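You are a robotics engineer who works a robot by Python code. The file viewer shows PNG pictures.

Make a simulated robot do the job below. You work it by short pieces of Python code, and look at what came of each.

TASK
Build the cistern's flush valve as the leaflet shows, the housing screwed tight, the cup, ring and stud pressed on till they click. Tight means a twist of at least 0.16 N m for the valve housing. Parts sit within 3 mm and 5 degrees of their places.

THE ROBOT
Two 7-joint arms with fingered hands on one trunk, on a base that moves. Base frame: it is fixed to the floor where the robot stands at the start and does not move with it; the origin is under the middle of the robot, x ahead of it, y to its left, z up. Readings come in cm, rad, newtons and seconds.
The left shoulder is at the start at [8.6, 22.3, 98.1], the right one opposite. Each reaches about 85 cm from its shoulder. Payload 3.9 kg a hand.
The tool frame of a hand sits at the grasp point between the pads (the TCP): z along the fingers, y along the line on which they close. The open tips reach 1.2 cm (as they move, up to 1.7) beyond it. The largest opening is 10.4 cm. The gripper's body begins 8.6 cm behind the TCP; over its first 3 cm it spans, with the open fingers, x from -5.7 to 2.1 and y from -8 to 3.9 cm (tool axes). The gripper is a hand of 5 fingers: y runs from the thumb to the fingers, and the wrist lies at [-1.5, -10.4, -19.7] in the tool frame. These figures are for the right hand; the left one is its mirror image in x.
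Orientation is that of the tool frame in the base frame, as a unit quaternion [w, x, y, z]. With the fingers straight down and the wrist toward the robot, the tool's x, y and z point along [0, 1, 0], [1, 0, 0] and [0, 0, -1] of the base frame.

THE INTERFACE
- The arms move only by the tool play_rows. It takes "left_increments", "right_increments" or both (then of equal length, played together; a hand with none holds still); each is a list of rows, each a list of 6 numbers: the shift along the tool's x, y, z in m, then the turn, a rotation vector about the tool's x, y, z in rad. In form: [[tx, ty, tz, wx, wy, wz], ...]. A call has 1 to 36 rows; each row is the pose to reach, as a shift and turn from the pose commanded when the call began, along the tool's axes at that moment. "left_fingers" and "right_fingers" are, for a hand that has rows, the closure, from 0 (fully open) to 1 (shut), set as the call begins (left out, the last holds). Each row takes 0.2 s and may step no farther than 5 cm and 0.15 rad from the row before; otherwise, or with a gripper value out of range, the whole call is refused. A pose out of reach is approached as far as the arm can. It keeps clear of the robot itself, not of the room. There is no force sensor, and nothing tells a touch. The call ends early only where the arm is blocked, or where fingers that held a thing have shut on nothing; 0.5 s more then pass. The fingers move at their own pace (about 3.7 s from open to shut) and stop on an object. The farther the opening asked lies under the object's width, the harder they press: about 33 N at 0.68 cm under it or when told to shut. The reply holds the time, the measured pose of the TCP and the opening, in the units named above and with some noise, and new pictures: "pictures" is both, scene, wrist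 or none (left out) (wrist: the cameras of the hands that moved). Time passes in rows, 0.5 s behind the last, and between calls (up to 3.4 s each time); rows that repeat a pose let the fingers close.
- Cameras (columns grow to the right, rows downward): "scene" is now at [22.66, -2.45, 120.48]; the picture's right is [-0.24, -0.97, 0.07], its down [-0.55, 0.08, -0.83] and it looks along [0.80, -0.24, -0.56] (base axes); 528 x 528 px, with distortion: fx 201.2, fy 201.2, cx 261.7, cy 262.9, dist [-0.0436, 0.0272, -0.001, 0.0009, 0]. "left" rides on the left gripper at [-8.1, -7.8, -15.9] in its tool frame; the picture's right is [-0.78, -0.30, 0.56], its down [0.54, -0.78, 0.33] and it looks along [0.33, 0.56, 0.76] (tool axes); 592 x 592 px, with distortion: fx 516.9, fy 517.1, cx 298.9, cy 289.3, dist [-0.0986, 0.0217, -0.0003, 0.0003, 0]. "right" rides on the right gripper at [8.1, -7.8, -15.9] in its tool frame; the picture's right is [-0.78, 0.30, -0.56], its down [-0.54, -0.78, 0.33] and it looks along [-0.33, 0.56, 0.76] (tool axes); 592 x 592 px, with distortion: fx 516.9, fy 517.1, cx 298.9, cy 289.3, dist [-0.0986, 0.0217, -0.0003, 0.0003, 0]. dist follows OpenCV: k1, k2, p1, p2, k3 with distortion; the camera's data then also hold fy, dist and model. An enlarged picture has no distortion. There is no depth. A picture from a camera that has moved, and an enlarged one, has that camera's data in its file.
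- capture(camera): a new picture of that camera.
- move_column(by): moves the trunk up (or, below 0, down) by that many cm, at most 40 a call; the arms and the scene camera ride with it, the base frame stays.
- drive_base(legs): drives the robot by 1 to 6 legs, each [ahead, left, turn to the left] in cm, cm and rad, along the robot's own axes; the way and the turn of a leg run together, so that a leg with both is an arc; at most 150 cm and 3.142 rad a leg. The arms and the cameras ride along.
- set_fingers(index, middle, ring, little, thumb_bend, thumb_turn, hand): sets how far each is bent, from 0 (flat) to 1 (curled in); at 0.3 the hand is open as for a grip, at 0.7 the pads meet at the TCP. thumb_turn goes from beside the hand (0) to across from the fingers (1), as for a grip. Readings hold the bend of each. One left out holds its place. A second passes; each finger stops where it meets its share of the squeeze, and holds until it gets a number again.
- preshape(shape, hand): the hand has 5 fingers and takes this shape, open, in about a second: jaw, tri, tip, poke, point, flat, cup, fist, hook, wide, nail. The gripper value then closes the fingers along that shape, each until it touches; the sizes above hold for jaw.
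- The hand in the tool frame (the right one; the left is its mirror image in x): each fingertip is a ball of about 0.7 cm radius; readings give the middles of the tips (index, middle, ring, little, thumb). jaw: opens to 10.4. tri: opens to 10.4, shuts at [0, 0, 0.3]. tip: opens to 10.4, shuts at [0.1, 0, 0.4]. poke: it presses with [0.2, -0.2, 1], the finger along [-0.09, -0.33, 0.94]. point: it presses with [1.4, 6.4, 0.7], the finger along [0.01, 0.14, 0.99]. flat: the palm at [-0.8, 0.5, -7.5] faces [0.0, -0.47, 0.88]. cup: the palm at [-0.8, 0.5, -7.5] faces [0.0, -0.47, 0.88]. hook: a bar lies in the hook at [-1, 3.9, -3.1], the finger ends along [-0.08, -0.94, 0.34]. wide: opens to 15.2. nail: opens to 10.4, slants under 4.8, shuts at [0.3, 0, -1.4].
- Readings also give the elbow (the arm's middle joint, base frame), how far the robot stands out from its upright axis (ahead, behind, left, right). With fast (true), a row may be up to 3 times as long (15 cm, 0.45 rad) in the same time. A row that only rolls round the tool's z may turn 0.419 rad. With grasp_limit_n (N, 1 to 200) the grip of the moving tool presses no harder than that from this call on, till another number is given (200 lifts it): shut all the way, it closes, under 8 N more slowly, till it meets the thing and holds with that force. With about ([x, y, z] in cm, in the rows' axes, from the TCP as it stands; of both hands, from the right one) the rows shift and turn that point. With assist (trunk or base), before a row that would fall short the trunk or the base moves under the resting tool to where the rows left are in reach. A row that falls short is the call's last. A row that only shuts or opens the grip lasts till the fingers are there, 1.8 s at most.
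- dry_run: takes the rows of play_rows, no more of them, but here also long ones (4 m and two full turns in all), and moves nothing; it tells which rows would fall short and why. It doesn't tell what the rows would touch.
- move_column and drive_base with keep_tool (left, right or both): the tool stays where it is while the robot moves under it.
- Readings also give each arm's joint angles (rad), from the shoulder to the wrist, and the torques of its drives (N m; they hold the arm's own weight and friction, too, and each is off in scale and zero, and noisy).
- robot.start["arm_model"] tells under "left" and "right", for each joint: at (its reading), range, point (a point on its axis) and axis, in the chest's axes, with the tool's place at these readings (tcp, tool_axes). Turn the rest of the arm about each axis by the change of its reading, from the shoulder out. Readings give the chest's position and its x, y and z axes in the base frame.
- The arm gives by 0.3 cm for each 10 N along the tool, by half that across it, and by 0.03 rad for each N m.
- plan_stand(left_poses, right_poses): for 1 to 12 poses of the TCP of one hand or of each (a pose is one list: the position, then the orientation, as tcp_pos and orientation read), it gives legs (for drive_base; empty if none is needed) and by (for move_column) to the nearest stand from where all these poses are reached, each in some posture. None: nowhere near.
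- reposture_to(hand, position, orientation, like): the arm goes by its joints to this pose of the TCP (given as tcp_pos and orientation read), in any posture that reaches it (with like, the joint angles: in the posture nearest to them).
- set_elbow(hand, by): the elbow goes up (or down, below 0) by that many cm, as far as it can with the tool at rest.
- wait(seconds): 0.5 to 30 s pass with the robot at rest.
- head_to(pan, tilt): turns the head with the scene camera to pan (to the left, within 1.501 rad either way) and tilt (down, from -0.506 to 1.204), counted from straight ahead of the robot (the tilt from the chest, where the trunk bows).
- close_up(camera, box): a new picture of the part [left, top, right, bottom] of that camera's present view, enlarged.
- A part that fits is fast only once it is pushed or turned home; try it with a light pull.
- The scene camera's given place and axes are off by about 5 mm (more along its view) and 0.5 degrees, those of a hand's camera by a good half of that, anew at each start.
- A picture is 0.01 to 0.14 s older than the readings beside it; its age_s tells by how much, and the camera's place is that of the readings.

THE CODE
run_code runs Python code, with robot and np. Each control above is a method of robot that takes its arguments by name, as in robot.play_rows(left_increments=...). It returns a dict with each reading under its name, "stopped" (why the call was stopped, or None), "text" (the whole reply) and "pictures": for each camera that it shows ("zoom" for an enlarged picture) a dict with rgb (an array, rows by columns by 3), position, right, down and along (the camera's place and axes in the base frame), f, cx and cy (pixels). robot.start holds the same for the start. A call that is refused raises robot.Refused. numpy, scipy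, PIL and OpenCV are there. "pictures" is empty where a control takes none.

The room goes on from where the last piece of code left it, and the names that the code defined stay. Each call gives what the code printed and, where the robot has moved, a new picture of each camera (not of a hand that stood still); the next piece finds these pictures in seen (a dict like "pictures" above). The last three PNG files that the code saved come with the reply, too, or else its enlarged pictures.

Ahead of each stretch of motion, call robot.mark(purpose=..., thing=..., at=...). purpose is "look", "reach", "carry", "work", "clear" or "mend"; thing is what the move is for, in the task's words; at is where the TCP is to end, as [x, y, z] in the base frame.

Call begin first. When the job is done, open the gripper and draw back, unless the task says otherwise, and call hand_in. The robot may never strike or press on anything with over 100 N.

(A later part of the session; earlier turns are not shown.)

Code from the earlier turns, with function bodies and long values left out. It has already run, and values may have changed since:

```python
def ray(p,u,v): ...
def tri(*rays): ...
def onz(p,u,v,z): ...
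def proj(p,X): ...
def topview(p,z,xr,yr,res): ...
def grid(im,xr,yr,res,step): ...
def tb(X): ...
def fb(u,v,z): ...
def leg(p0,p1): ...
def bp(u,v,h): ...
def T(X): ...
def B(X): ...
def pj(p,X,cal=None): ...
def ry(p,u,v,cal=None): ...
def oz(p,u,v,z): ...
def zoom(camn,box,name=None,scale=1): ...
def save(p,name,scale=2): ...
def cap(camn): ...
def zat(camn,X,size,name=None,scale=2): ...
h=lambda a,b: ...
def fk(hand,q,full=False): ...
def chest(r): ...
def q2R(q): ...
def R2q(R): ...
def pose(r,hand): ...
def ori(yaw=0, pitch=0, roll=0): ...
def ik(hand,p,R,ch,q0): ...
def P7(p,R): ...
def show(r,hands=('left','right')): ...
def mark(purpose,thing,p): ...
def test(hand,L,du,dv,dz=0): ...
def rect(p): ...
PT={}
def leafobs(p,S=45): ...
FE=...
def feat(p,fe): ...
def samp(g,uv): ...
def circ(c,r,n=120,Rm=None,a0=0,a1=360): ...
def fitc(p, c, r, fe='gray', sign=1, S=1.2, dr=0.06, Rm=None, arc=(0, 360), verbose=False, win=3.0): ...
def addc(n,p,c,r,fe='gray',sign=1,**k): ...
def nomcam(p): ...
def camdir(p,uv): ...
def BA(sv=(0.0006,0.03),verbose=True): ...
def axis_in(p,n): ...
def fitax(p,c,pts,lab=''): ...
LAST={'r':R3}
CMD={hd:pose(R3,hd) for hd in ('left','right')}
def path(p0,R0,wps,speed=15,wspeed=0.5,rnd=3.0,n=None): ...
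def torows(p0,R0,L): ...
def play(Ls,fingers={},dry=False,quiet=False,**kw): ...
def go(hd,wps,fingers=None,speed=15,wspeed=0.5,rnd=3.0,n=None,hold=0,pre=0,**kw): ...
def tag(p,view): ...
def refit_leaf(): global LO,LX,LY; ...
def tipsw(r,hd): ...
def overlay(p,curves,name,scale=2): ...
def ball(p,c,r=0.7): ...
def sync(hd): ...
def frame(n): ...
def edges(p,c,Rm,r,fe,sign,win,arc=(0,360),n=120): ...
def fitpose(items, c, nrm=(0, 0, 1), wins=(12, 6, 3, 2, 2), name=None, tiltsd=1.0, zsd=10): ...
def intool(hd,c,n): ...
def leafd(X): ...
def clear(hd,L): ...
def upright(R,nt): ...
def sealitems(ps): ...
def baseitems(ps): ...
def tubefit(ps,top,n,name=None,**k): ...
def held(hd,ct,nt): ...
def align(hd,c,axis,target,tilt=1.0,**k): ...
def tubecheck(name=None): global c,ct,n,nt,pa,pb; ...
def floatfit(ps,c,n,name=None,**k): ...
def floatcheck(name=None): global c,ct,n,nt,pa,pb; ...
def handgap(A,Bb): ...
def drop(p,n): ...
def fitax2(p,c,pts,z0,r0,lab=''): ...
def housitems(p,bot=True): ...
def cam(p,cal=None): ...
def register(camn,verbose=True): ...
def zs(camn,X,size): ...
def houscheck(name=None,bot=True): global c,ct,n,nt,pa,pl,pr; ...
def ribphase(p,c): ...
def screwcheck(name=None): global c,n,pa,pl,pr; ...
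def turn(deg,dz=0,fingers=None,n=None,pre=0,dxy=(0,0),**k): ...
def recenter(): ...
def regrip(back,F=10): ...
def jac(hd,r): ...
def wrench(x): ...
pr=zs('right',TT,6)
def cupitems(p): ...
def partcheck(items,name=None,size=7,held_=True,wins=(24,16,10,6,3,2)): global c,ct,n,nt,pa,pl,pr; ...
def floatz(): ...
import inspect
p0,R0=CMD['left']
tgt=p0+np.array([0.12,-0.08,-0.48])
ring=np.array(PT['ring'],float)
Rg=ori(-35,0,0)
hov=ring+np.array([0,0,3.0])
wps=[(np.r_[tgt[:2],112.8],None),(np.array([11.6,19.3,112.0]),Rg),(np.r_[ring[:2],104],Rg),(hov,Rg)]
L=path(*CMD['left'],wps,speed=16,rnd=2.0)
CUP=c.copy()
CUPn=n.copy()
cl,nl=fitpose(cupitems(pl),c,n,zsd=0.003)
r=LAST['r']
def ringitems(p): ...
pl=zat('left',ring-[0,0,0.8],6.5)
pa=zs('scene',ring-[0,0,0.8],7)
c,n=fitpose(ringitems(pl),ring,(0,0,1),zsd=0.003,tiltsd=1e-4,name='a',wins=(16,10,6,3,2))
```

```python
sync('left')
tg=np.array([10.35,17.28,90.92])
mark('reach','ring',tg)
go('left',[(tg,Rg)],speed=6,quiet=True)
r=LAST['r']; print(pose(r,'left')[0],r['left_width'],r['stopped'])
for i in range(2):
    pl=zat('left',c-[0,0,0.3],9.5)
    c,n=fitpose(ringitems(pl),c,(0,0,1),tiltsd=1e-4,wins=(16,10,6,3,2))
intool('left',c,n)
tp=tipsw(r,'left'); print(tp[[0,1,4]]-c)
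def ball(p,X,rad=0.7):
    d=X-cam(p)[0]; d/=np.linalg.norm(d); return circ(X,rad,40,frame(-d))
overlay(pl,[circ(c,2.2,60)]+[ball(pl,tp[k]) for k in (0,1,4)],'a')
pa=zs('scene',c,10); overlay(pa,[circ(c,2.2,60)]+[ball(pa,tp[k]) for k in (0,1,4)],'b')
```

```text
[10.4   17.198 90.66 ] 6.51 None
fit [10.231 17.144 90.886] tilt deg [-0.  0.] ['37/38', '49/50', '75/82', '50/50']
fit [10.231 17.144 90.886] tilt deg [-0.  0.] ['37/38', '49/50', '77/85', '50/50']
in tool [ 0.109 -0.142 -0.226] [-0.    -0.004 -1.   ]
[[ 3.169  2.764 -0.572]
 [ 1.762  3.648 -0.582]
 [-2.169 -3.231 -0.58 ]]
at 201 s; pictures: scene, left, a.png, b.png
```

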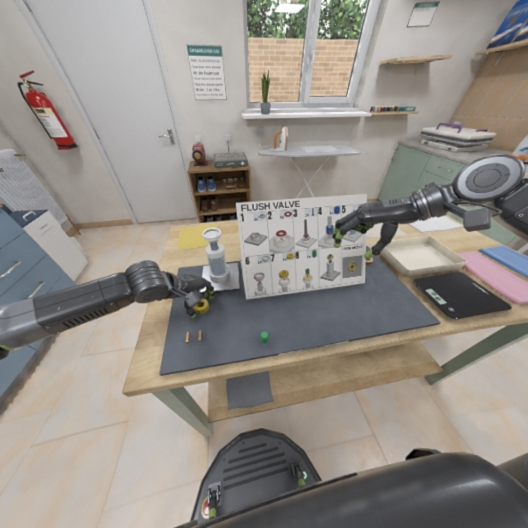

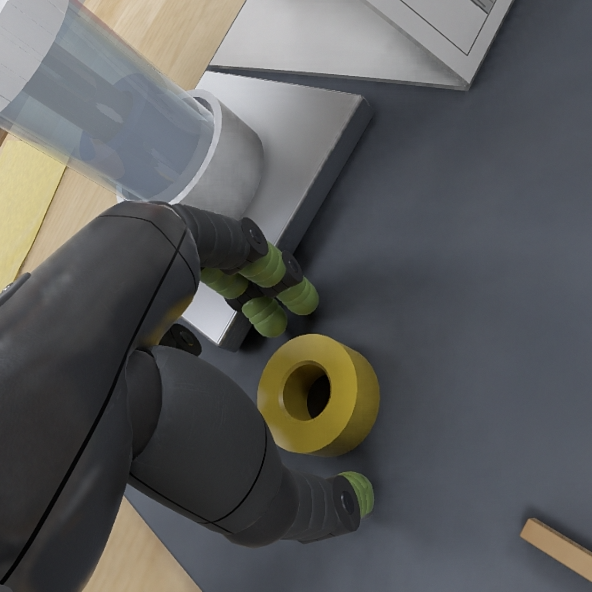

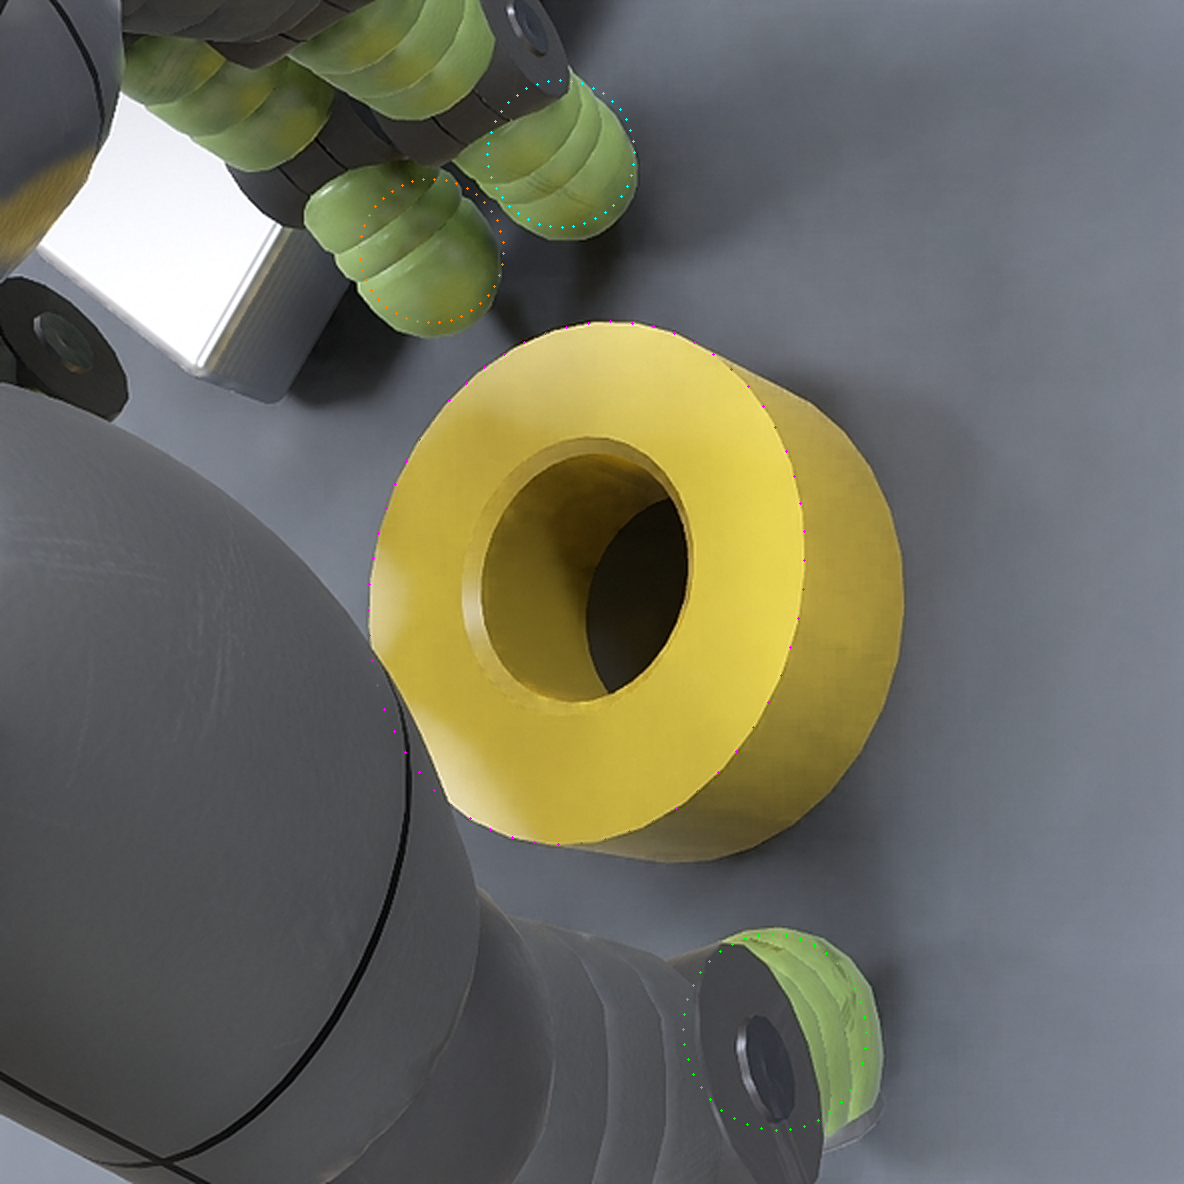

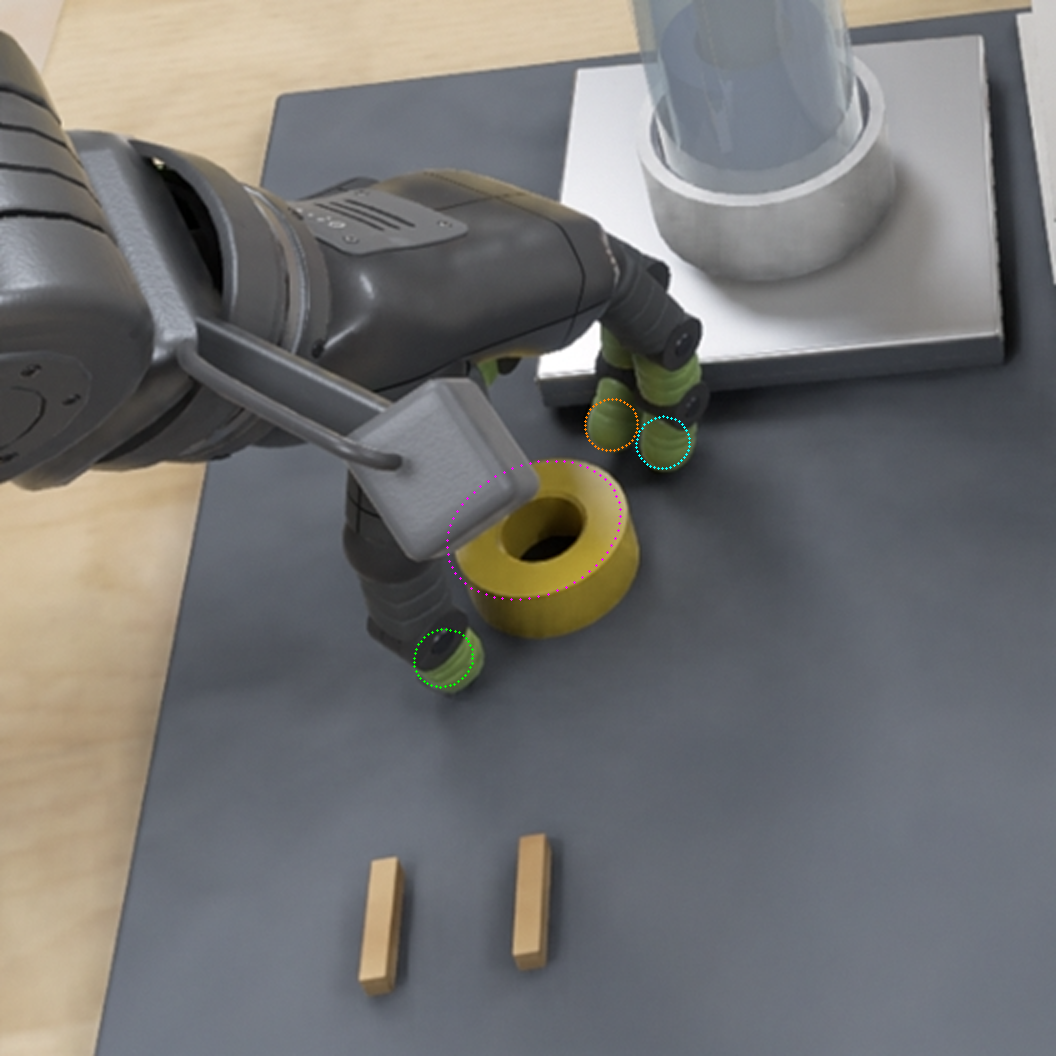

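```python
p0,R0=CMD['left']
tg=p0+np.array([-0.10,0.02,0.30])
mark('reach','ring',pose(LAST['r'],'left')[0]+tg-p0)
play({'left':[(tg,R0)]*7},{'left':1.0},quiet=True,grasp_limit_n=18)
r=LAST['r']; print(pose(r,'left')[0],r['left_width'],r['stopped'],r['left_fingertips'])
pl=zat('left',c-[0,0,0.3],9.5)
c,n=fitpose(ringitems(pl),c,(0,0,1),wins=(16,10,6,3,2))
ct,nt=intool('left',c,n)
tp=tipsw(r,'left'); print(tp[[0,1,4]]-c)
overlay(pl,[circ(c,2.2,60,frame(n))]+[ball(pl,tp[k]) for k in (0,1,4)],'a')
```

```text
[10.337 17.201 90.99 ] 3.38 None [[-0.82, 2.34, 0.41], [0.93, 2.34, 0.4], [2.36, -0.68, -5.98], [3.54, -0.85, -6.73], [0.03, -2.82, 0.32]]
fit [10.443 17.008 91.018] tilt deg [1.153 1.704] ['41/43', '14/24', '91/101', '39/39']
in tool [-0.197 -0.098 -0.028] [ 0.     0.032 -0.999]
[[ 1.905  1.642 -0.447]
 [ 0.469  2.643 -0.438]
 [-1.744 -2.104 -0.337]]
at 203 s; pictures: scene, left, a.png
```

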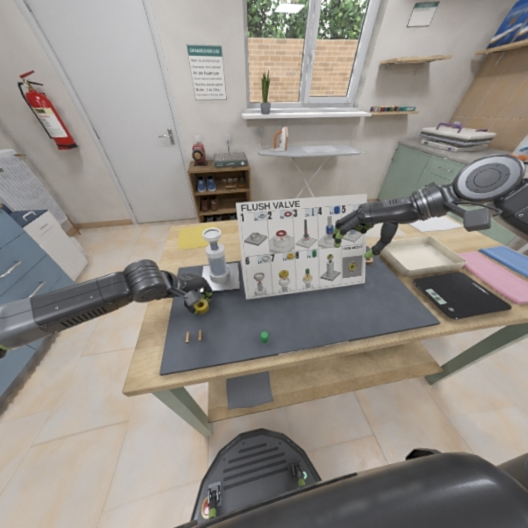

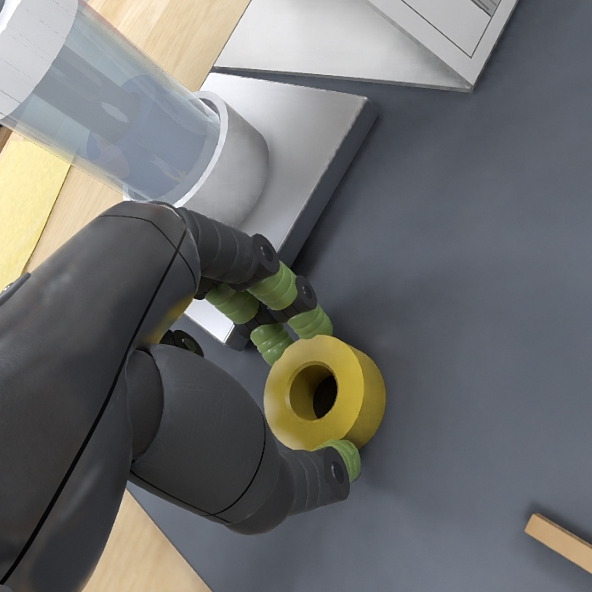

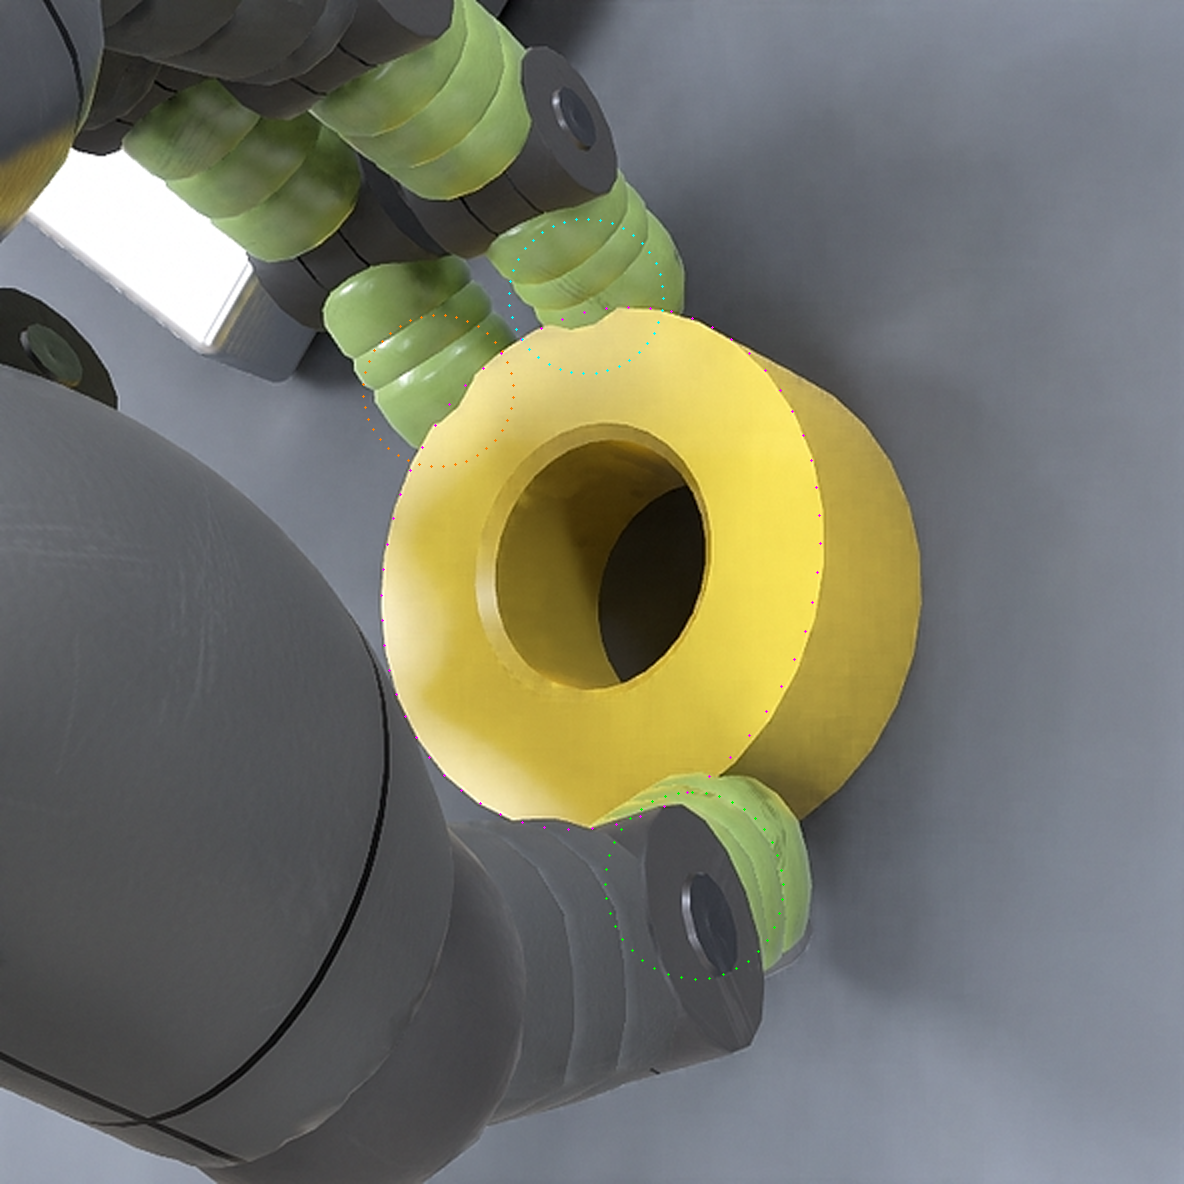

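```python
def ringitems(p): return [(p,0,2.20,'br',-1,'far'),(p,0,2.20,'gray',0,'near'),(p,0,1.17,'gray',0,'all'),(p,-1.8,2.20,'br',-1,'near')]
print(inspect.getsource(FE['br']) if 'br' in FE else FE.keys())
c,n=fitpose(ringitems(pl),np.array([10.35,17.1,90.9]),(0,0,1),wins=(12,8,5,3,2))
ct,nt=intool('left',c,n)
Ru=upright(Rg,nt)
top=np.array([16.54,28.61,108.92+0.8+1.8])
tg=top-Ru@ct
wps=[(np.array([10.5,17.4,104]),None),(np.array([11.6,19.3,112.6]),Ru),(tg+[0,0,1.3],Ru),(tg,Ru)]
sync('left')
L=path(*CMD['left'],wps,speed=15,rnd=2.0); clear('left',L); print(np.round([p for p,R in L],1))
```

```text
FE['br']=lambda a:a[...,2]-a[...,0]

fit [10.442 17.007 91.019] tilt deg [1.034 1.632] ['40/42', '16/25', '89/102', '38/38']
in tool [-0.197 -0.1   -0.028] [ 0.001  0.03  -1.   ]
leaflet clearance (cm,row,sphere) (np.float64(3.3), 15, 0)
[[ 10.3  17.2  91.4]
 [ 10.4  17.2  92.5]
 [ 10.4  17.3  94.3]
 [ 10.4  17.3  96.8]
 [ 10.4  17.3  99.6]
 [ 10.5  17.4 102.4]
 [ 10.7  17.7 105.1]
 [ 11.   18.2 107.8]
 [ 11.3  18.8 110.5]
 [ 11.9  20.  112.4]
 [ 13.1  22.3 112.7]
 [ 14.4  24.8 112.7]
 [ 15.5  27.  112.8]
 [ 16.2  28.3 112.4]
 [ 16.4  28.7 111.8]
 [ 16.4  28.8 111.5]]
at 203 s; pictures: none, as the robot has not moved
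```

```python
mark('carry','ring',tg-[0,0,1.6])
play({'left':L},quiet=True)
r=LAST['r']; print(pose(r,'left')[0],r['left_width'],r['stopped'])
def ringitems(p): return [(p,0,2.20,'br',-1,'far'),(p,0,2.20,'gray',0,'near'),(p,0,1.17,'gray',0,'all'),(p,-1.8,2.20,'br',-1,'near')]
partcheck(ringitems,name='ba',size=8)
cc,nc=fitpose([(pr,0,2.70,'gray',0,'near'),(pr,-1.2,2.70,'gray',0,'near'),(pr,0,2.37,'gray',0,'near'),(pa,0,2.70,'gray',0,'near'),(pa,-1.2,2.70,'gray',0,'near')],CUP,CUPn,wins=(5,3,2),tiltsd=1e-4)
tp=tipsw(r,'left'); print(tp[[0,1,4]]-c)
save(pl,'c',2)
```

```text
[ 16.413  28.729 111.5  ] 3.33 None
fit [ 16.422  28.555 111.552] tilt deg [-1.526 -1.693] ['44/45', '46/47', '115/120', '50/50', '31/43', '36/45', '58/93', '38/50']
in tool [-0.108 -0.136 -0.058] [ 0.007 -0.001 -1.   ]
left cam fit [ 16.484  28.606 111.491] tilt deg [-1.115 -1.486] ['25/27', '33/36', '85/102', '40/40']
off axis [-0.223 -0.045  3.806] wrench [-0.01  0.18  0.14  0.03 -0.02  0.01]
fit [ 16.547  28.577 108.95 ] tilt deg [-0.279  0.073] ['44/45', '38/38', '50/50', '28/40', '33/48']
[[ 2.015  1.629 -0.375]
 [ 0.584  2.635 -0.361]
 [-1.649 -2.102 -0.479]]
at 207 s; pictures: scene, left, b.png, a.png, c.png
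```

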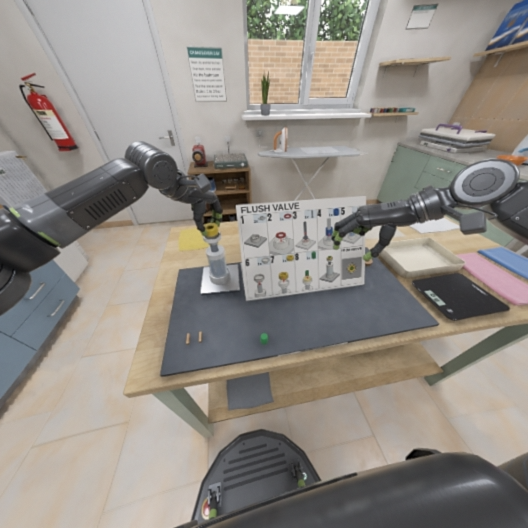

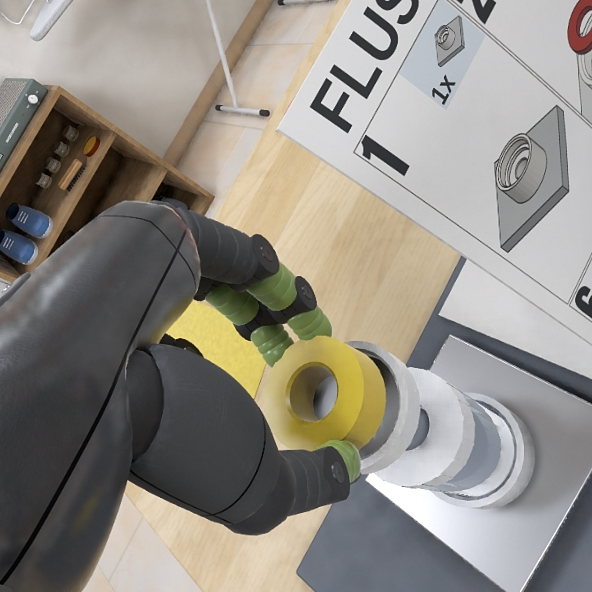

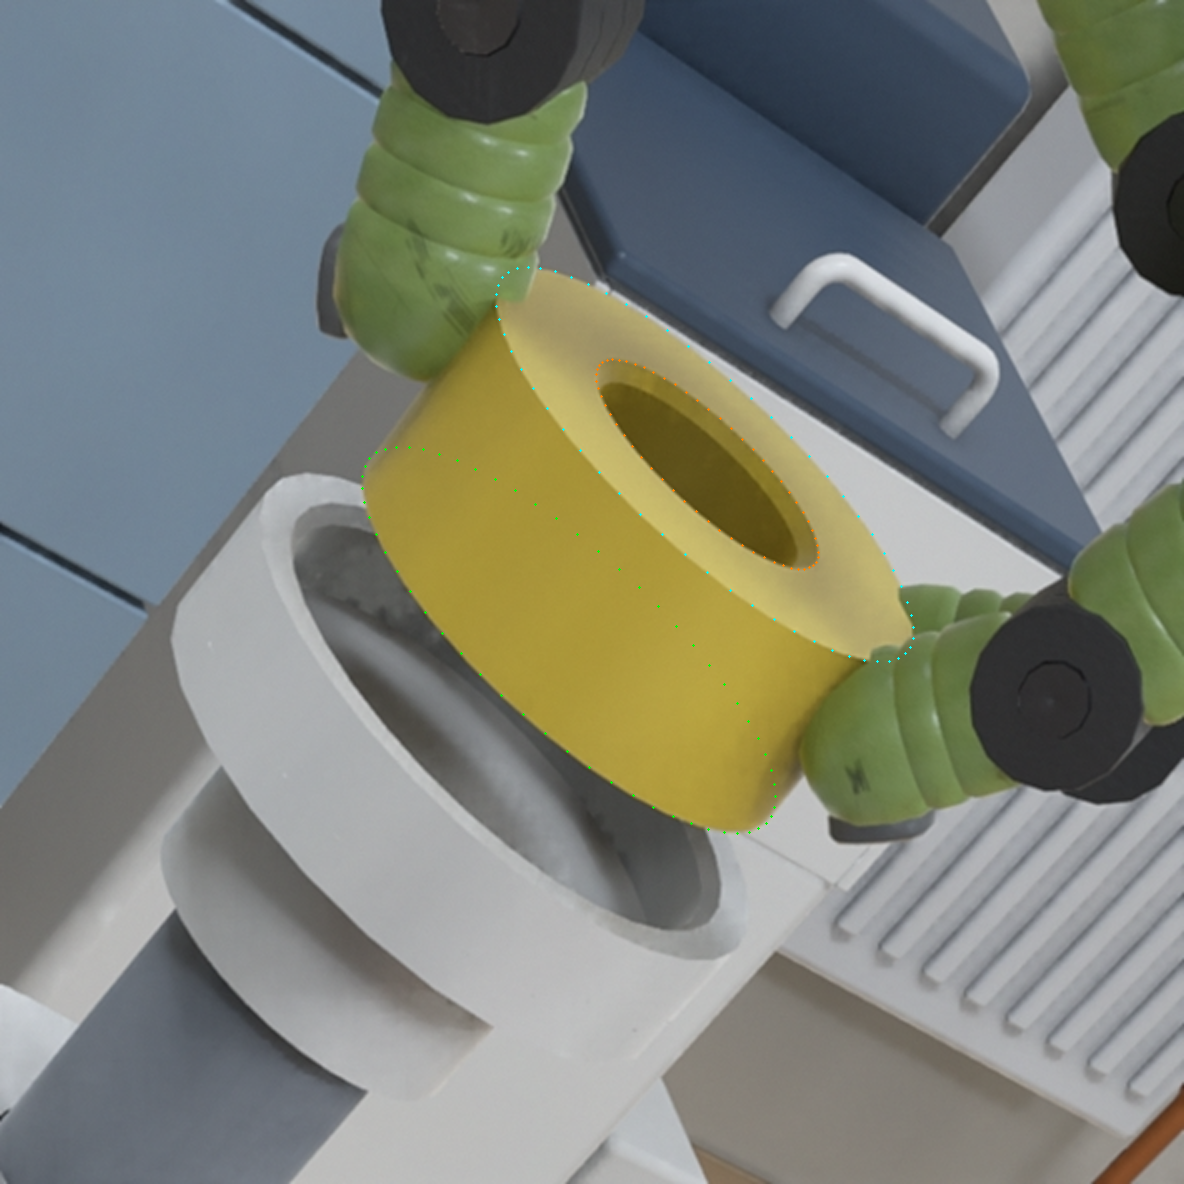

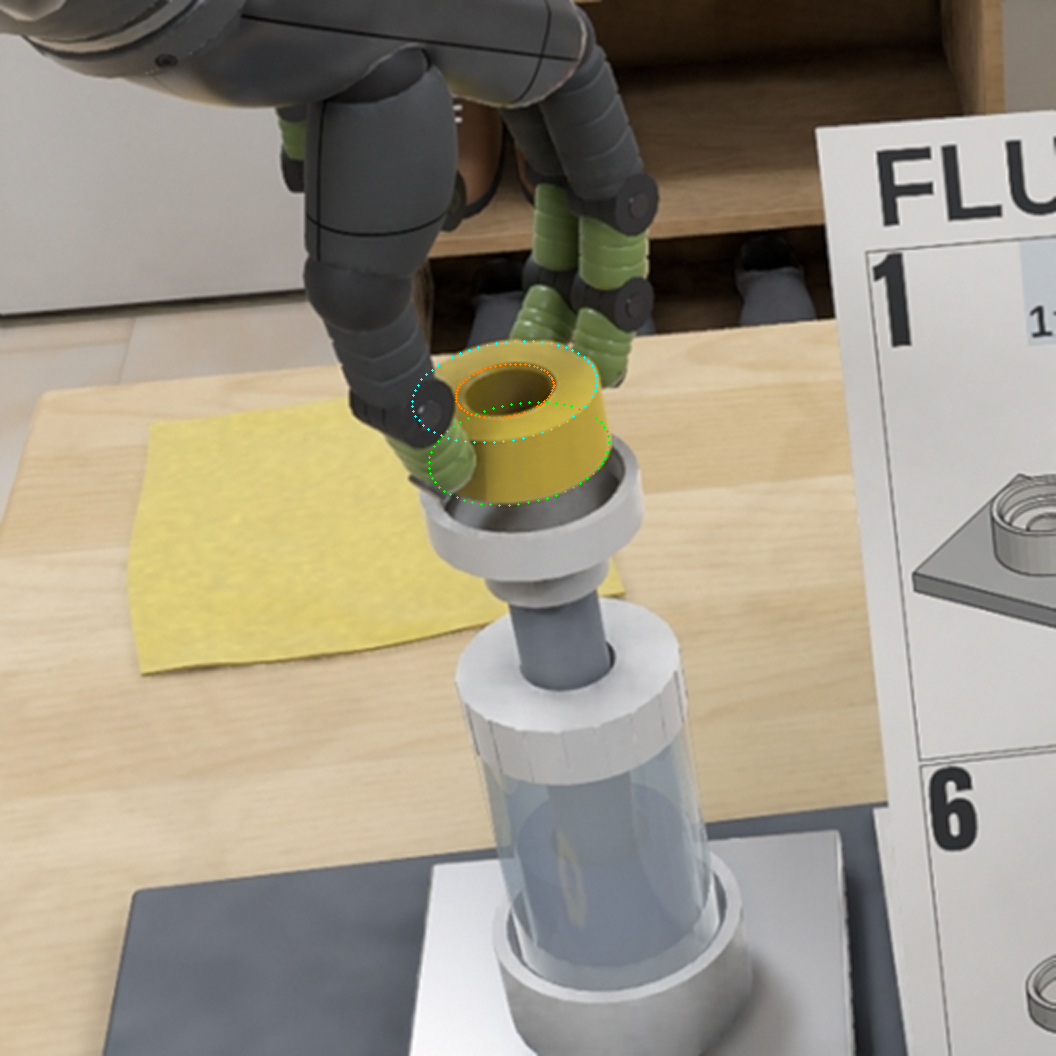

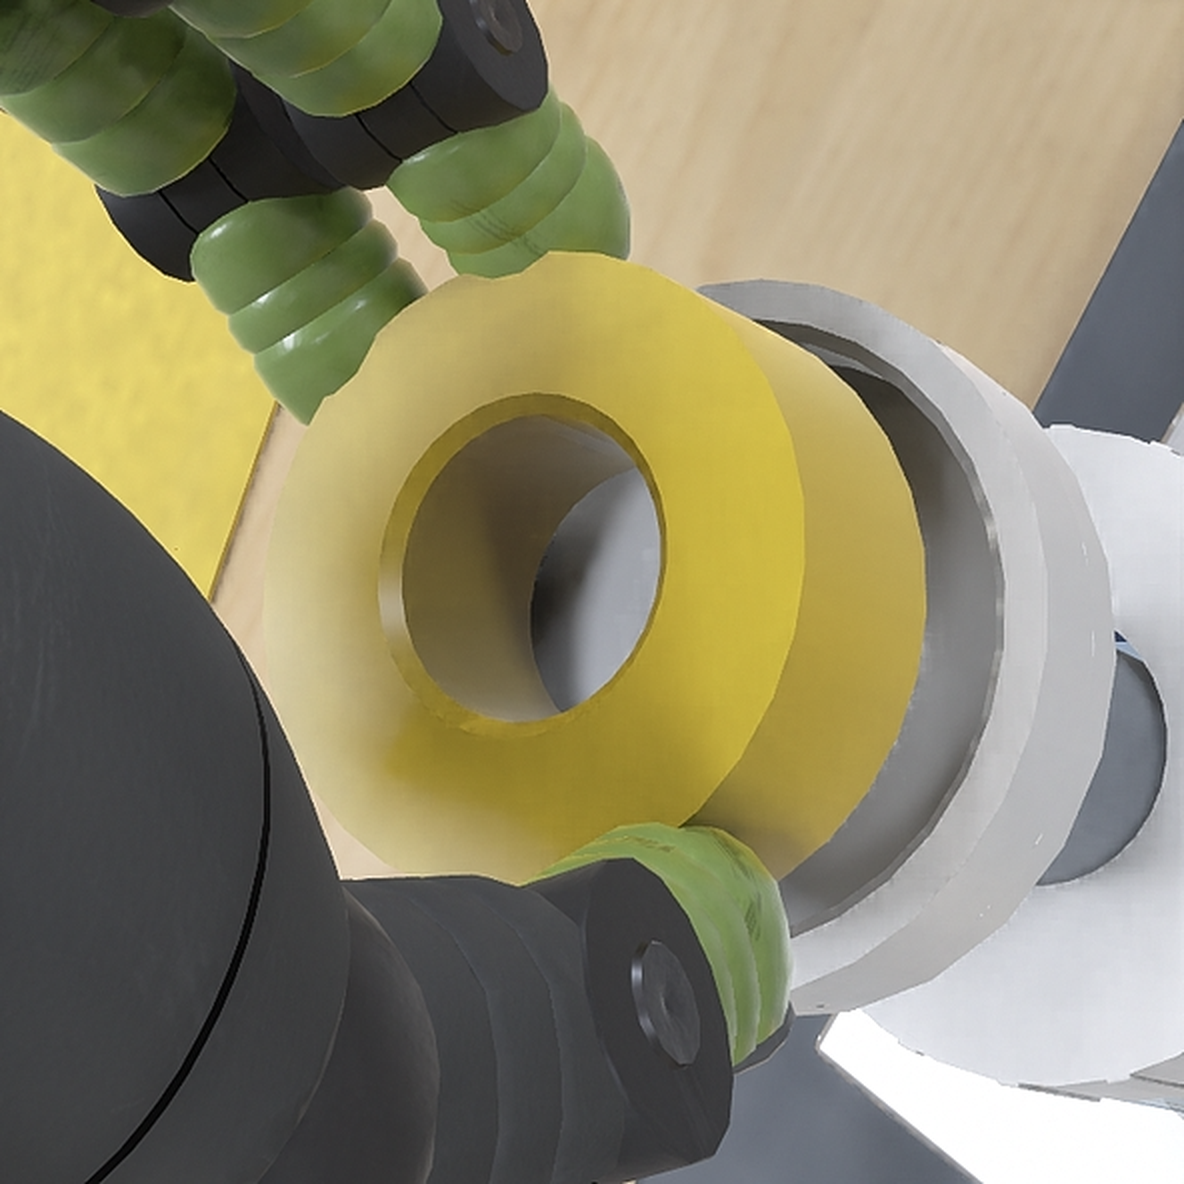

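```python
CUP=np.array([16.535,28.58,108.94])
align('left',c,n,np.r_[CUP[:2],108.94+1.8+0.12],n=3,quiet=True)
partcheck(ringitems,name='ba',size=8)
def cupfit():
    return fitpose([(pr,0,2.70,'gray',0,'near'),(pr,-1.2,2.70,'gray',0,'near'),(pa,0,2.70,'gray',0,'near'),(pa,-1.2,2.70,'gray',0,'near')],CUP,CUPn,wins=(10,5,3,2),tiltsd=1e-4)
cc,nc=cupfit(); print('ring bottom - cup top',c-1.8*n-cc)
```

```text
fit [ 16.428  28.578 110.886] tilt deg [-0.198 -0.04 ] ['45/46', '46/47', '114/119', '50/50', '34/40', '35/40', '72/97', '45/50']
in tool [-0.126 -0.181  0.073] [ 0.006 -0.003 -1.   ]
left cam fit [ 16.488  28.653 110.666] tilt deg [0.154 0.114] ['37/37', '34/38', '81/86', '39/39']
off axis [-0.217 -0.023  3.14 ] wrench [ 0.21  1.12 -0.28 -0.02 -0.01 -0.11]
fit [ 16.557  28.581 108.95 ] tilt deg [-0.279  0.073] ['36/40', '37/37', '23/33', '35/47']
ring bottom - cup top [-0.123 -0.002  0.136]
at 208 s; pictures: scene, left, b.png, a.png
```

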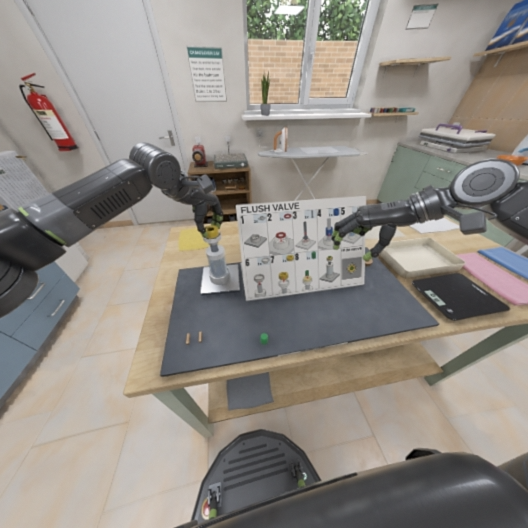

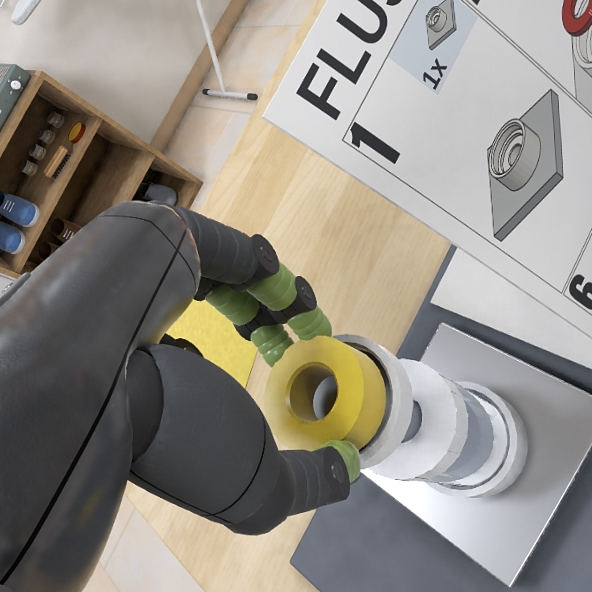

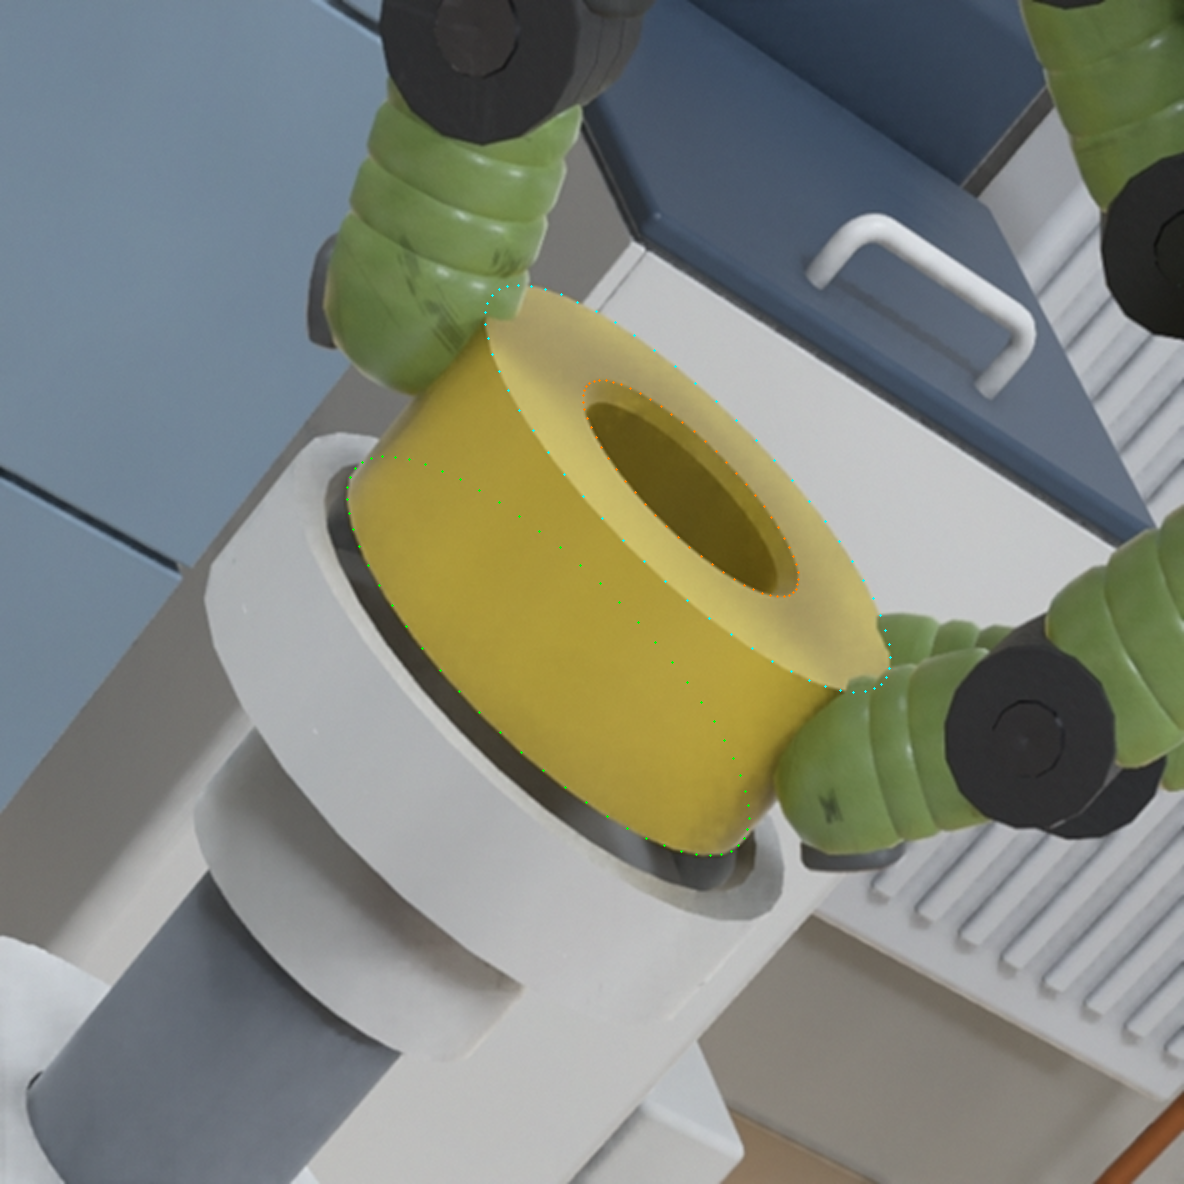

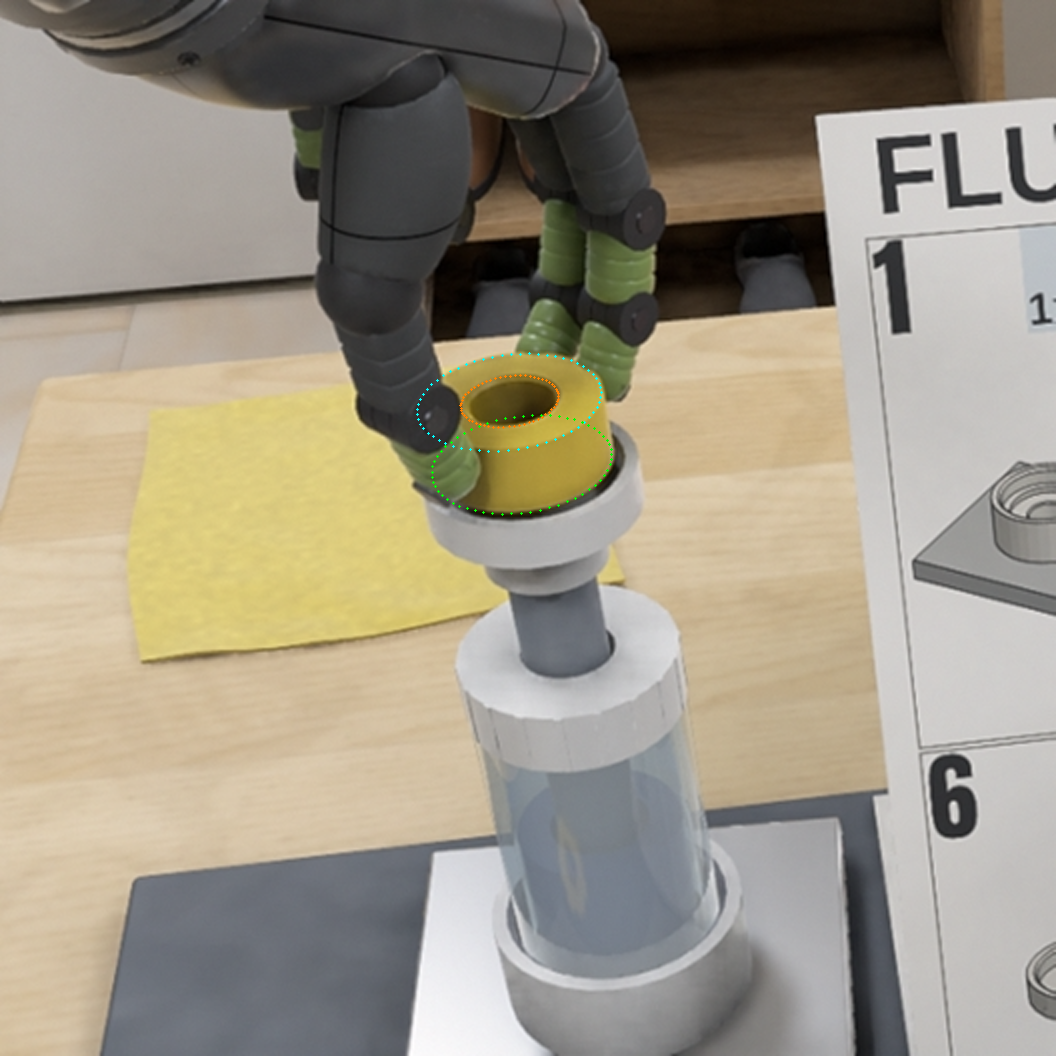

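```python
sync('left'); p0,R0=CMD['left']
mark('work','ring',p0+[0.15,0,-0.95])
play({'left':[(p0+np.array(d),R0) for d in ([0.12,0,-0.06],[0.15,0,-0.3],[0.15,0,-0.6],[0.16,0,-0.85],[0.17,0,-1.0])]},quiet=True)
c,n=c+[0.15,0,-0.8],n
partcheck(lambda p:ringitems(p)[:3],name='ba',size=8,held_=False); ct,nt=intool('left',c,n)
cc,nc=cupfit(); print('ring bottom - cup top',c-1.8*n-cc, LAST['r']['stopped'])
```

```text
fit [ 16.591  28.576 110.129] tilt deg [ 0.03  -0.851] ['45/45', '47/47', '109/111', '26/26', '35/40', '96/102']
off axis [-0.054 -0.024  2.382] wrench [-0.3  -0.94 -3.61 -0.05 -0.03 -0.07]
in tool [-0.178 -0.18   0.02 ] [-0.005 -0.008 -1.   ]
fit [ 16.566  28.589 108.943] tilt deg [-0.279  0.073] ['39/42', '40/42', '31/33', '37/50']
ring bottom - cup top [ 0.024  0.014 -0.614] None
at 210 s; pictures: scene, left, b.png, a.png
```

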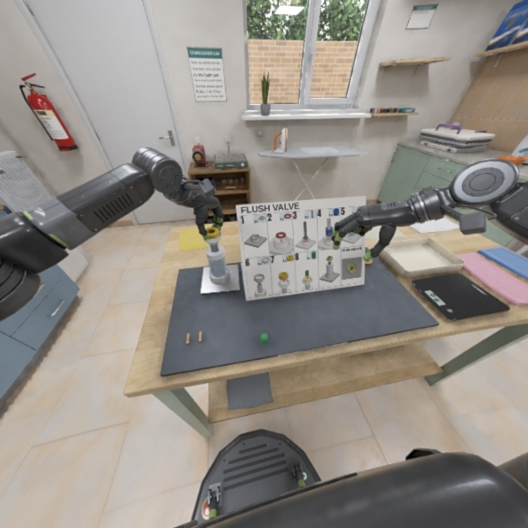

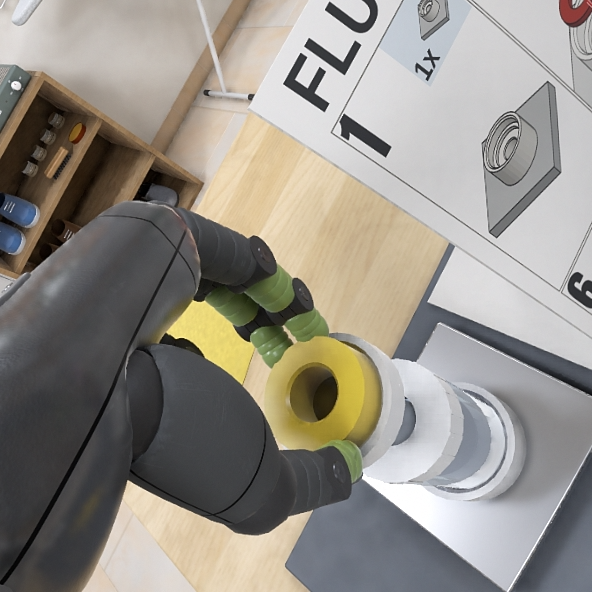

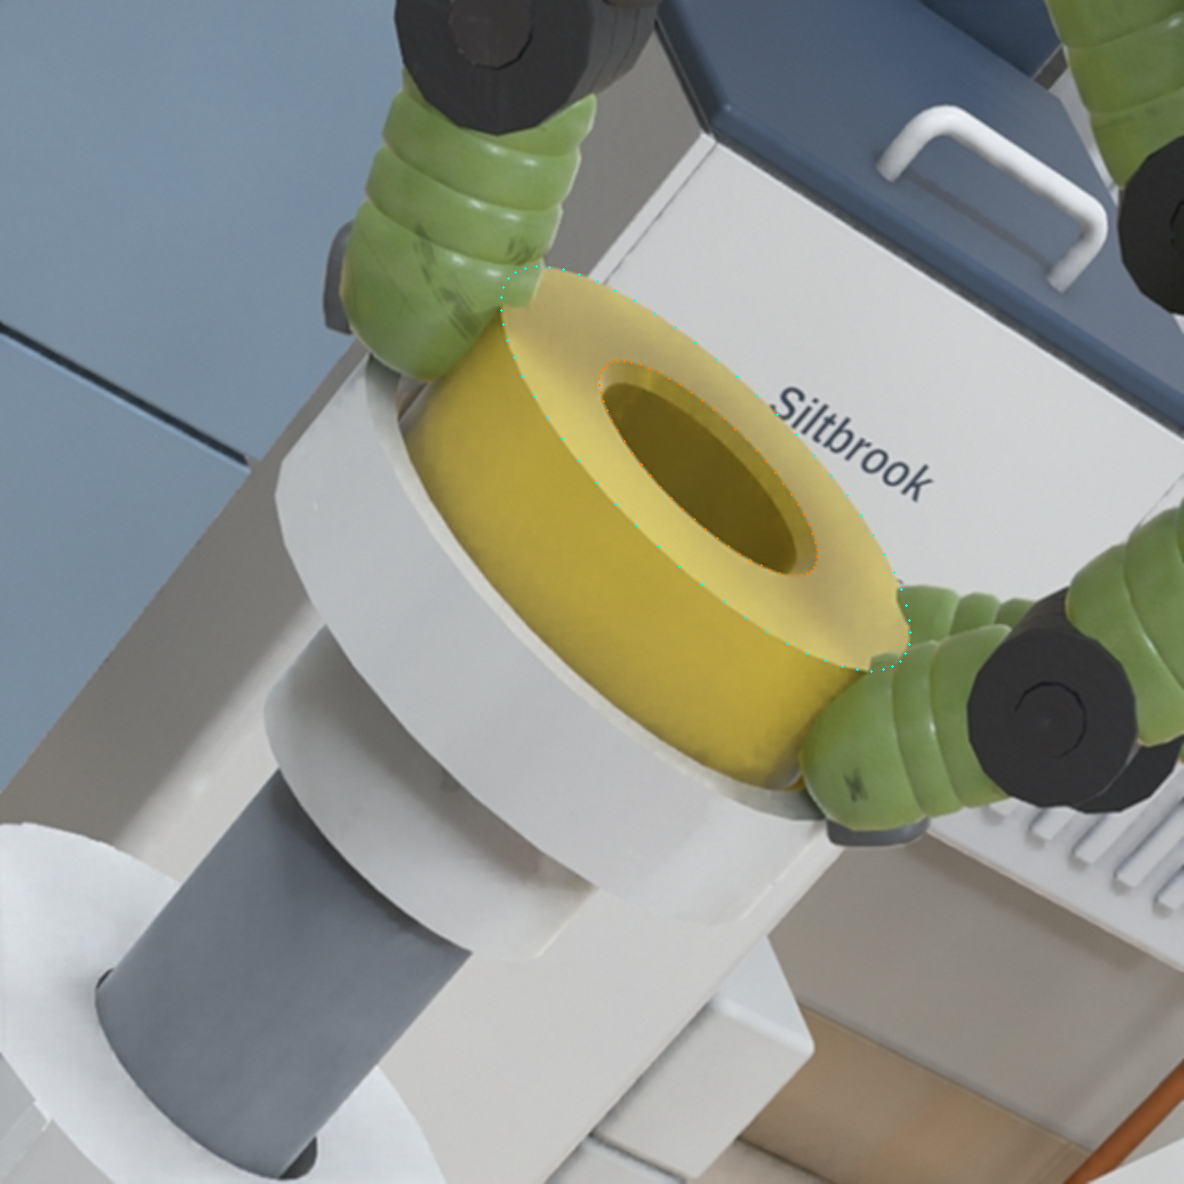

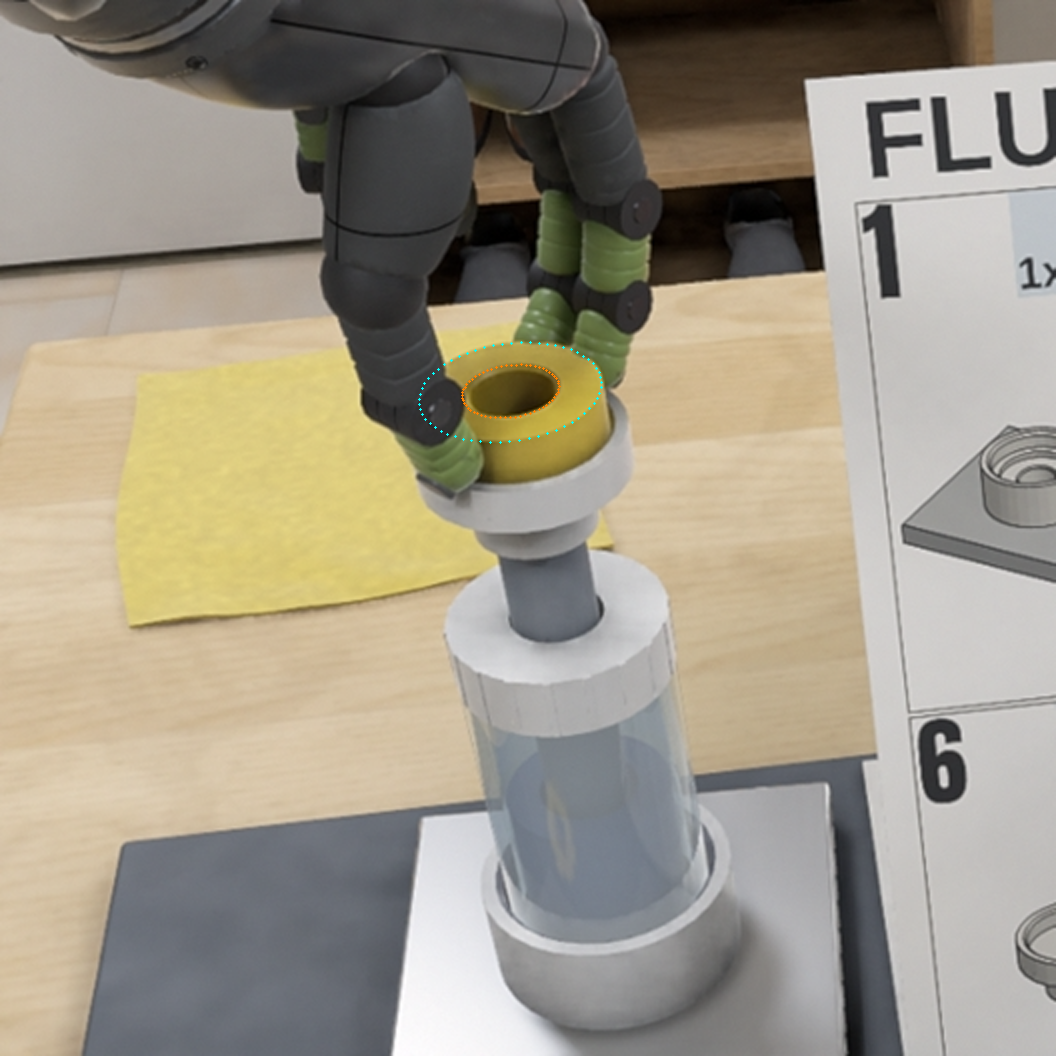

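```python
p0,R0=CMD['left']
mark('work','ring',pose(LAST['r'],'left')[0]+[0,0,0.33])
play({'left':[(p0+np.array([0,0,d]),R0) for d in (0.2,0.42,0.58)]},{'left':0.55},quiet=True)
r=LAST['r']; print(pose(r,'left')[0],r['left_width'],r['stopped'])
partcheck(lambda p:ringitems(p)[:3],name='ba',size=8,held_=False,wins=(12,8,5,3,2)); ct,nt=intool('left',c,n)
cc,nc=cupfit(); print('ring bottom - cup top',c-1.8*n-cc); print(tipsw(r,'left')[[0,1,4]]-c)
```

```text
[ 16.693  28.811 110.57 ] 4.61 None
fit [ 16.558  28.609 110.072] tilt deg [-0.274  0.135] ['50/50', '50/50', '115/120', '31/35', '35/39', '77/89']
off axis [-0.087  0.008  2.325] wrench [ 0.09  0.36 -0.48 -0.03 -0.02 -0.03]
in tool [-0.008 -0.24   0.499] [ 0.009 -0.007 -1.   ]
fit [ 16.544  28.589 108.941] tilt deg [-0.279  0.073] ['33/37', '37/37', '36/39', '34/49']
ring bottom - cup top [ 0.023  0.015 -0.669]
[[ 2.503  2.187  0.116]
 [ 1.155  3.225  0.101]
 [-1.673 -2.513  0.369]]
at 211 s; pictures: scene, left, b.png, a.png
```

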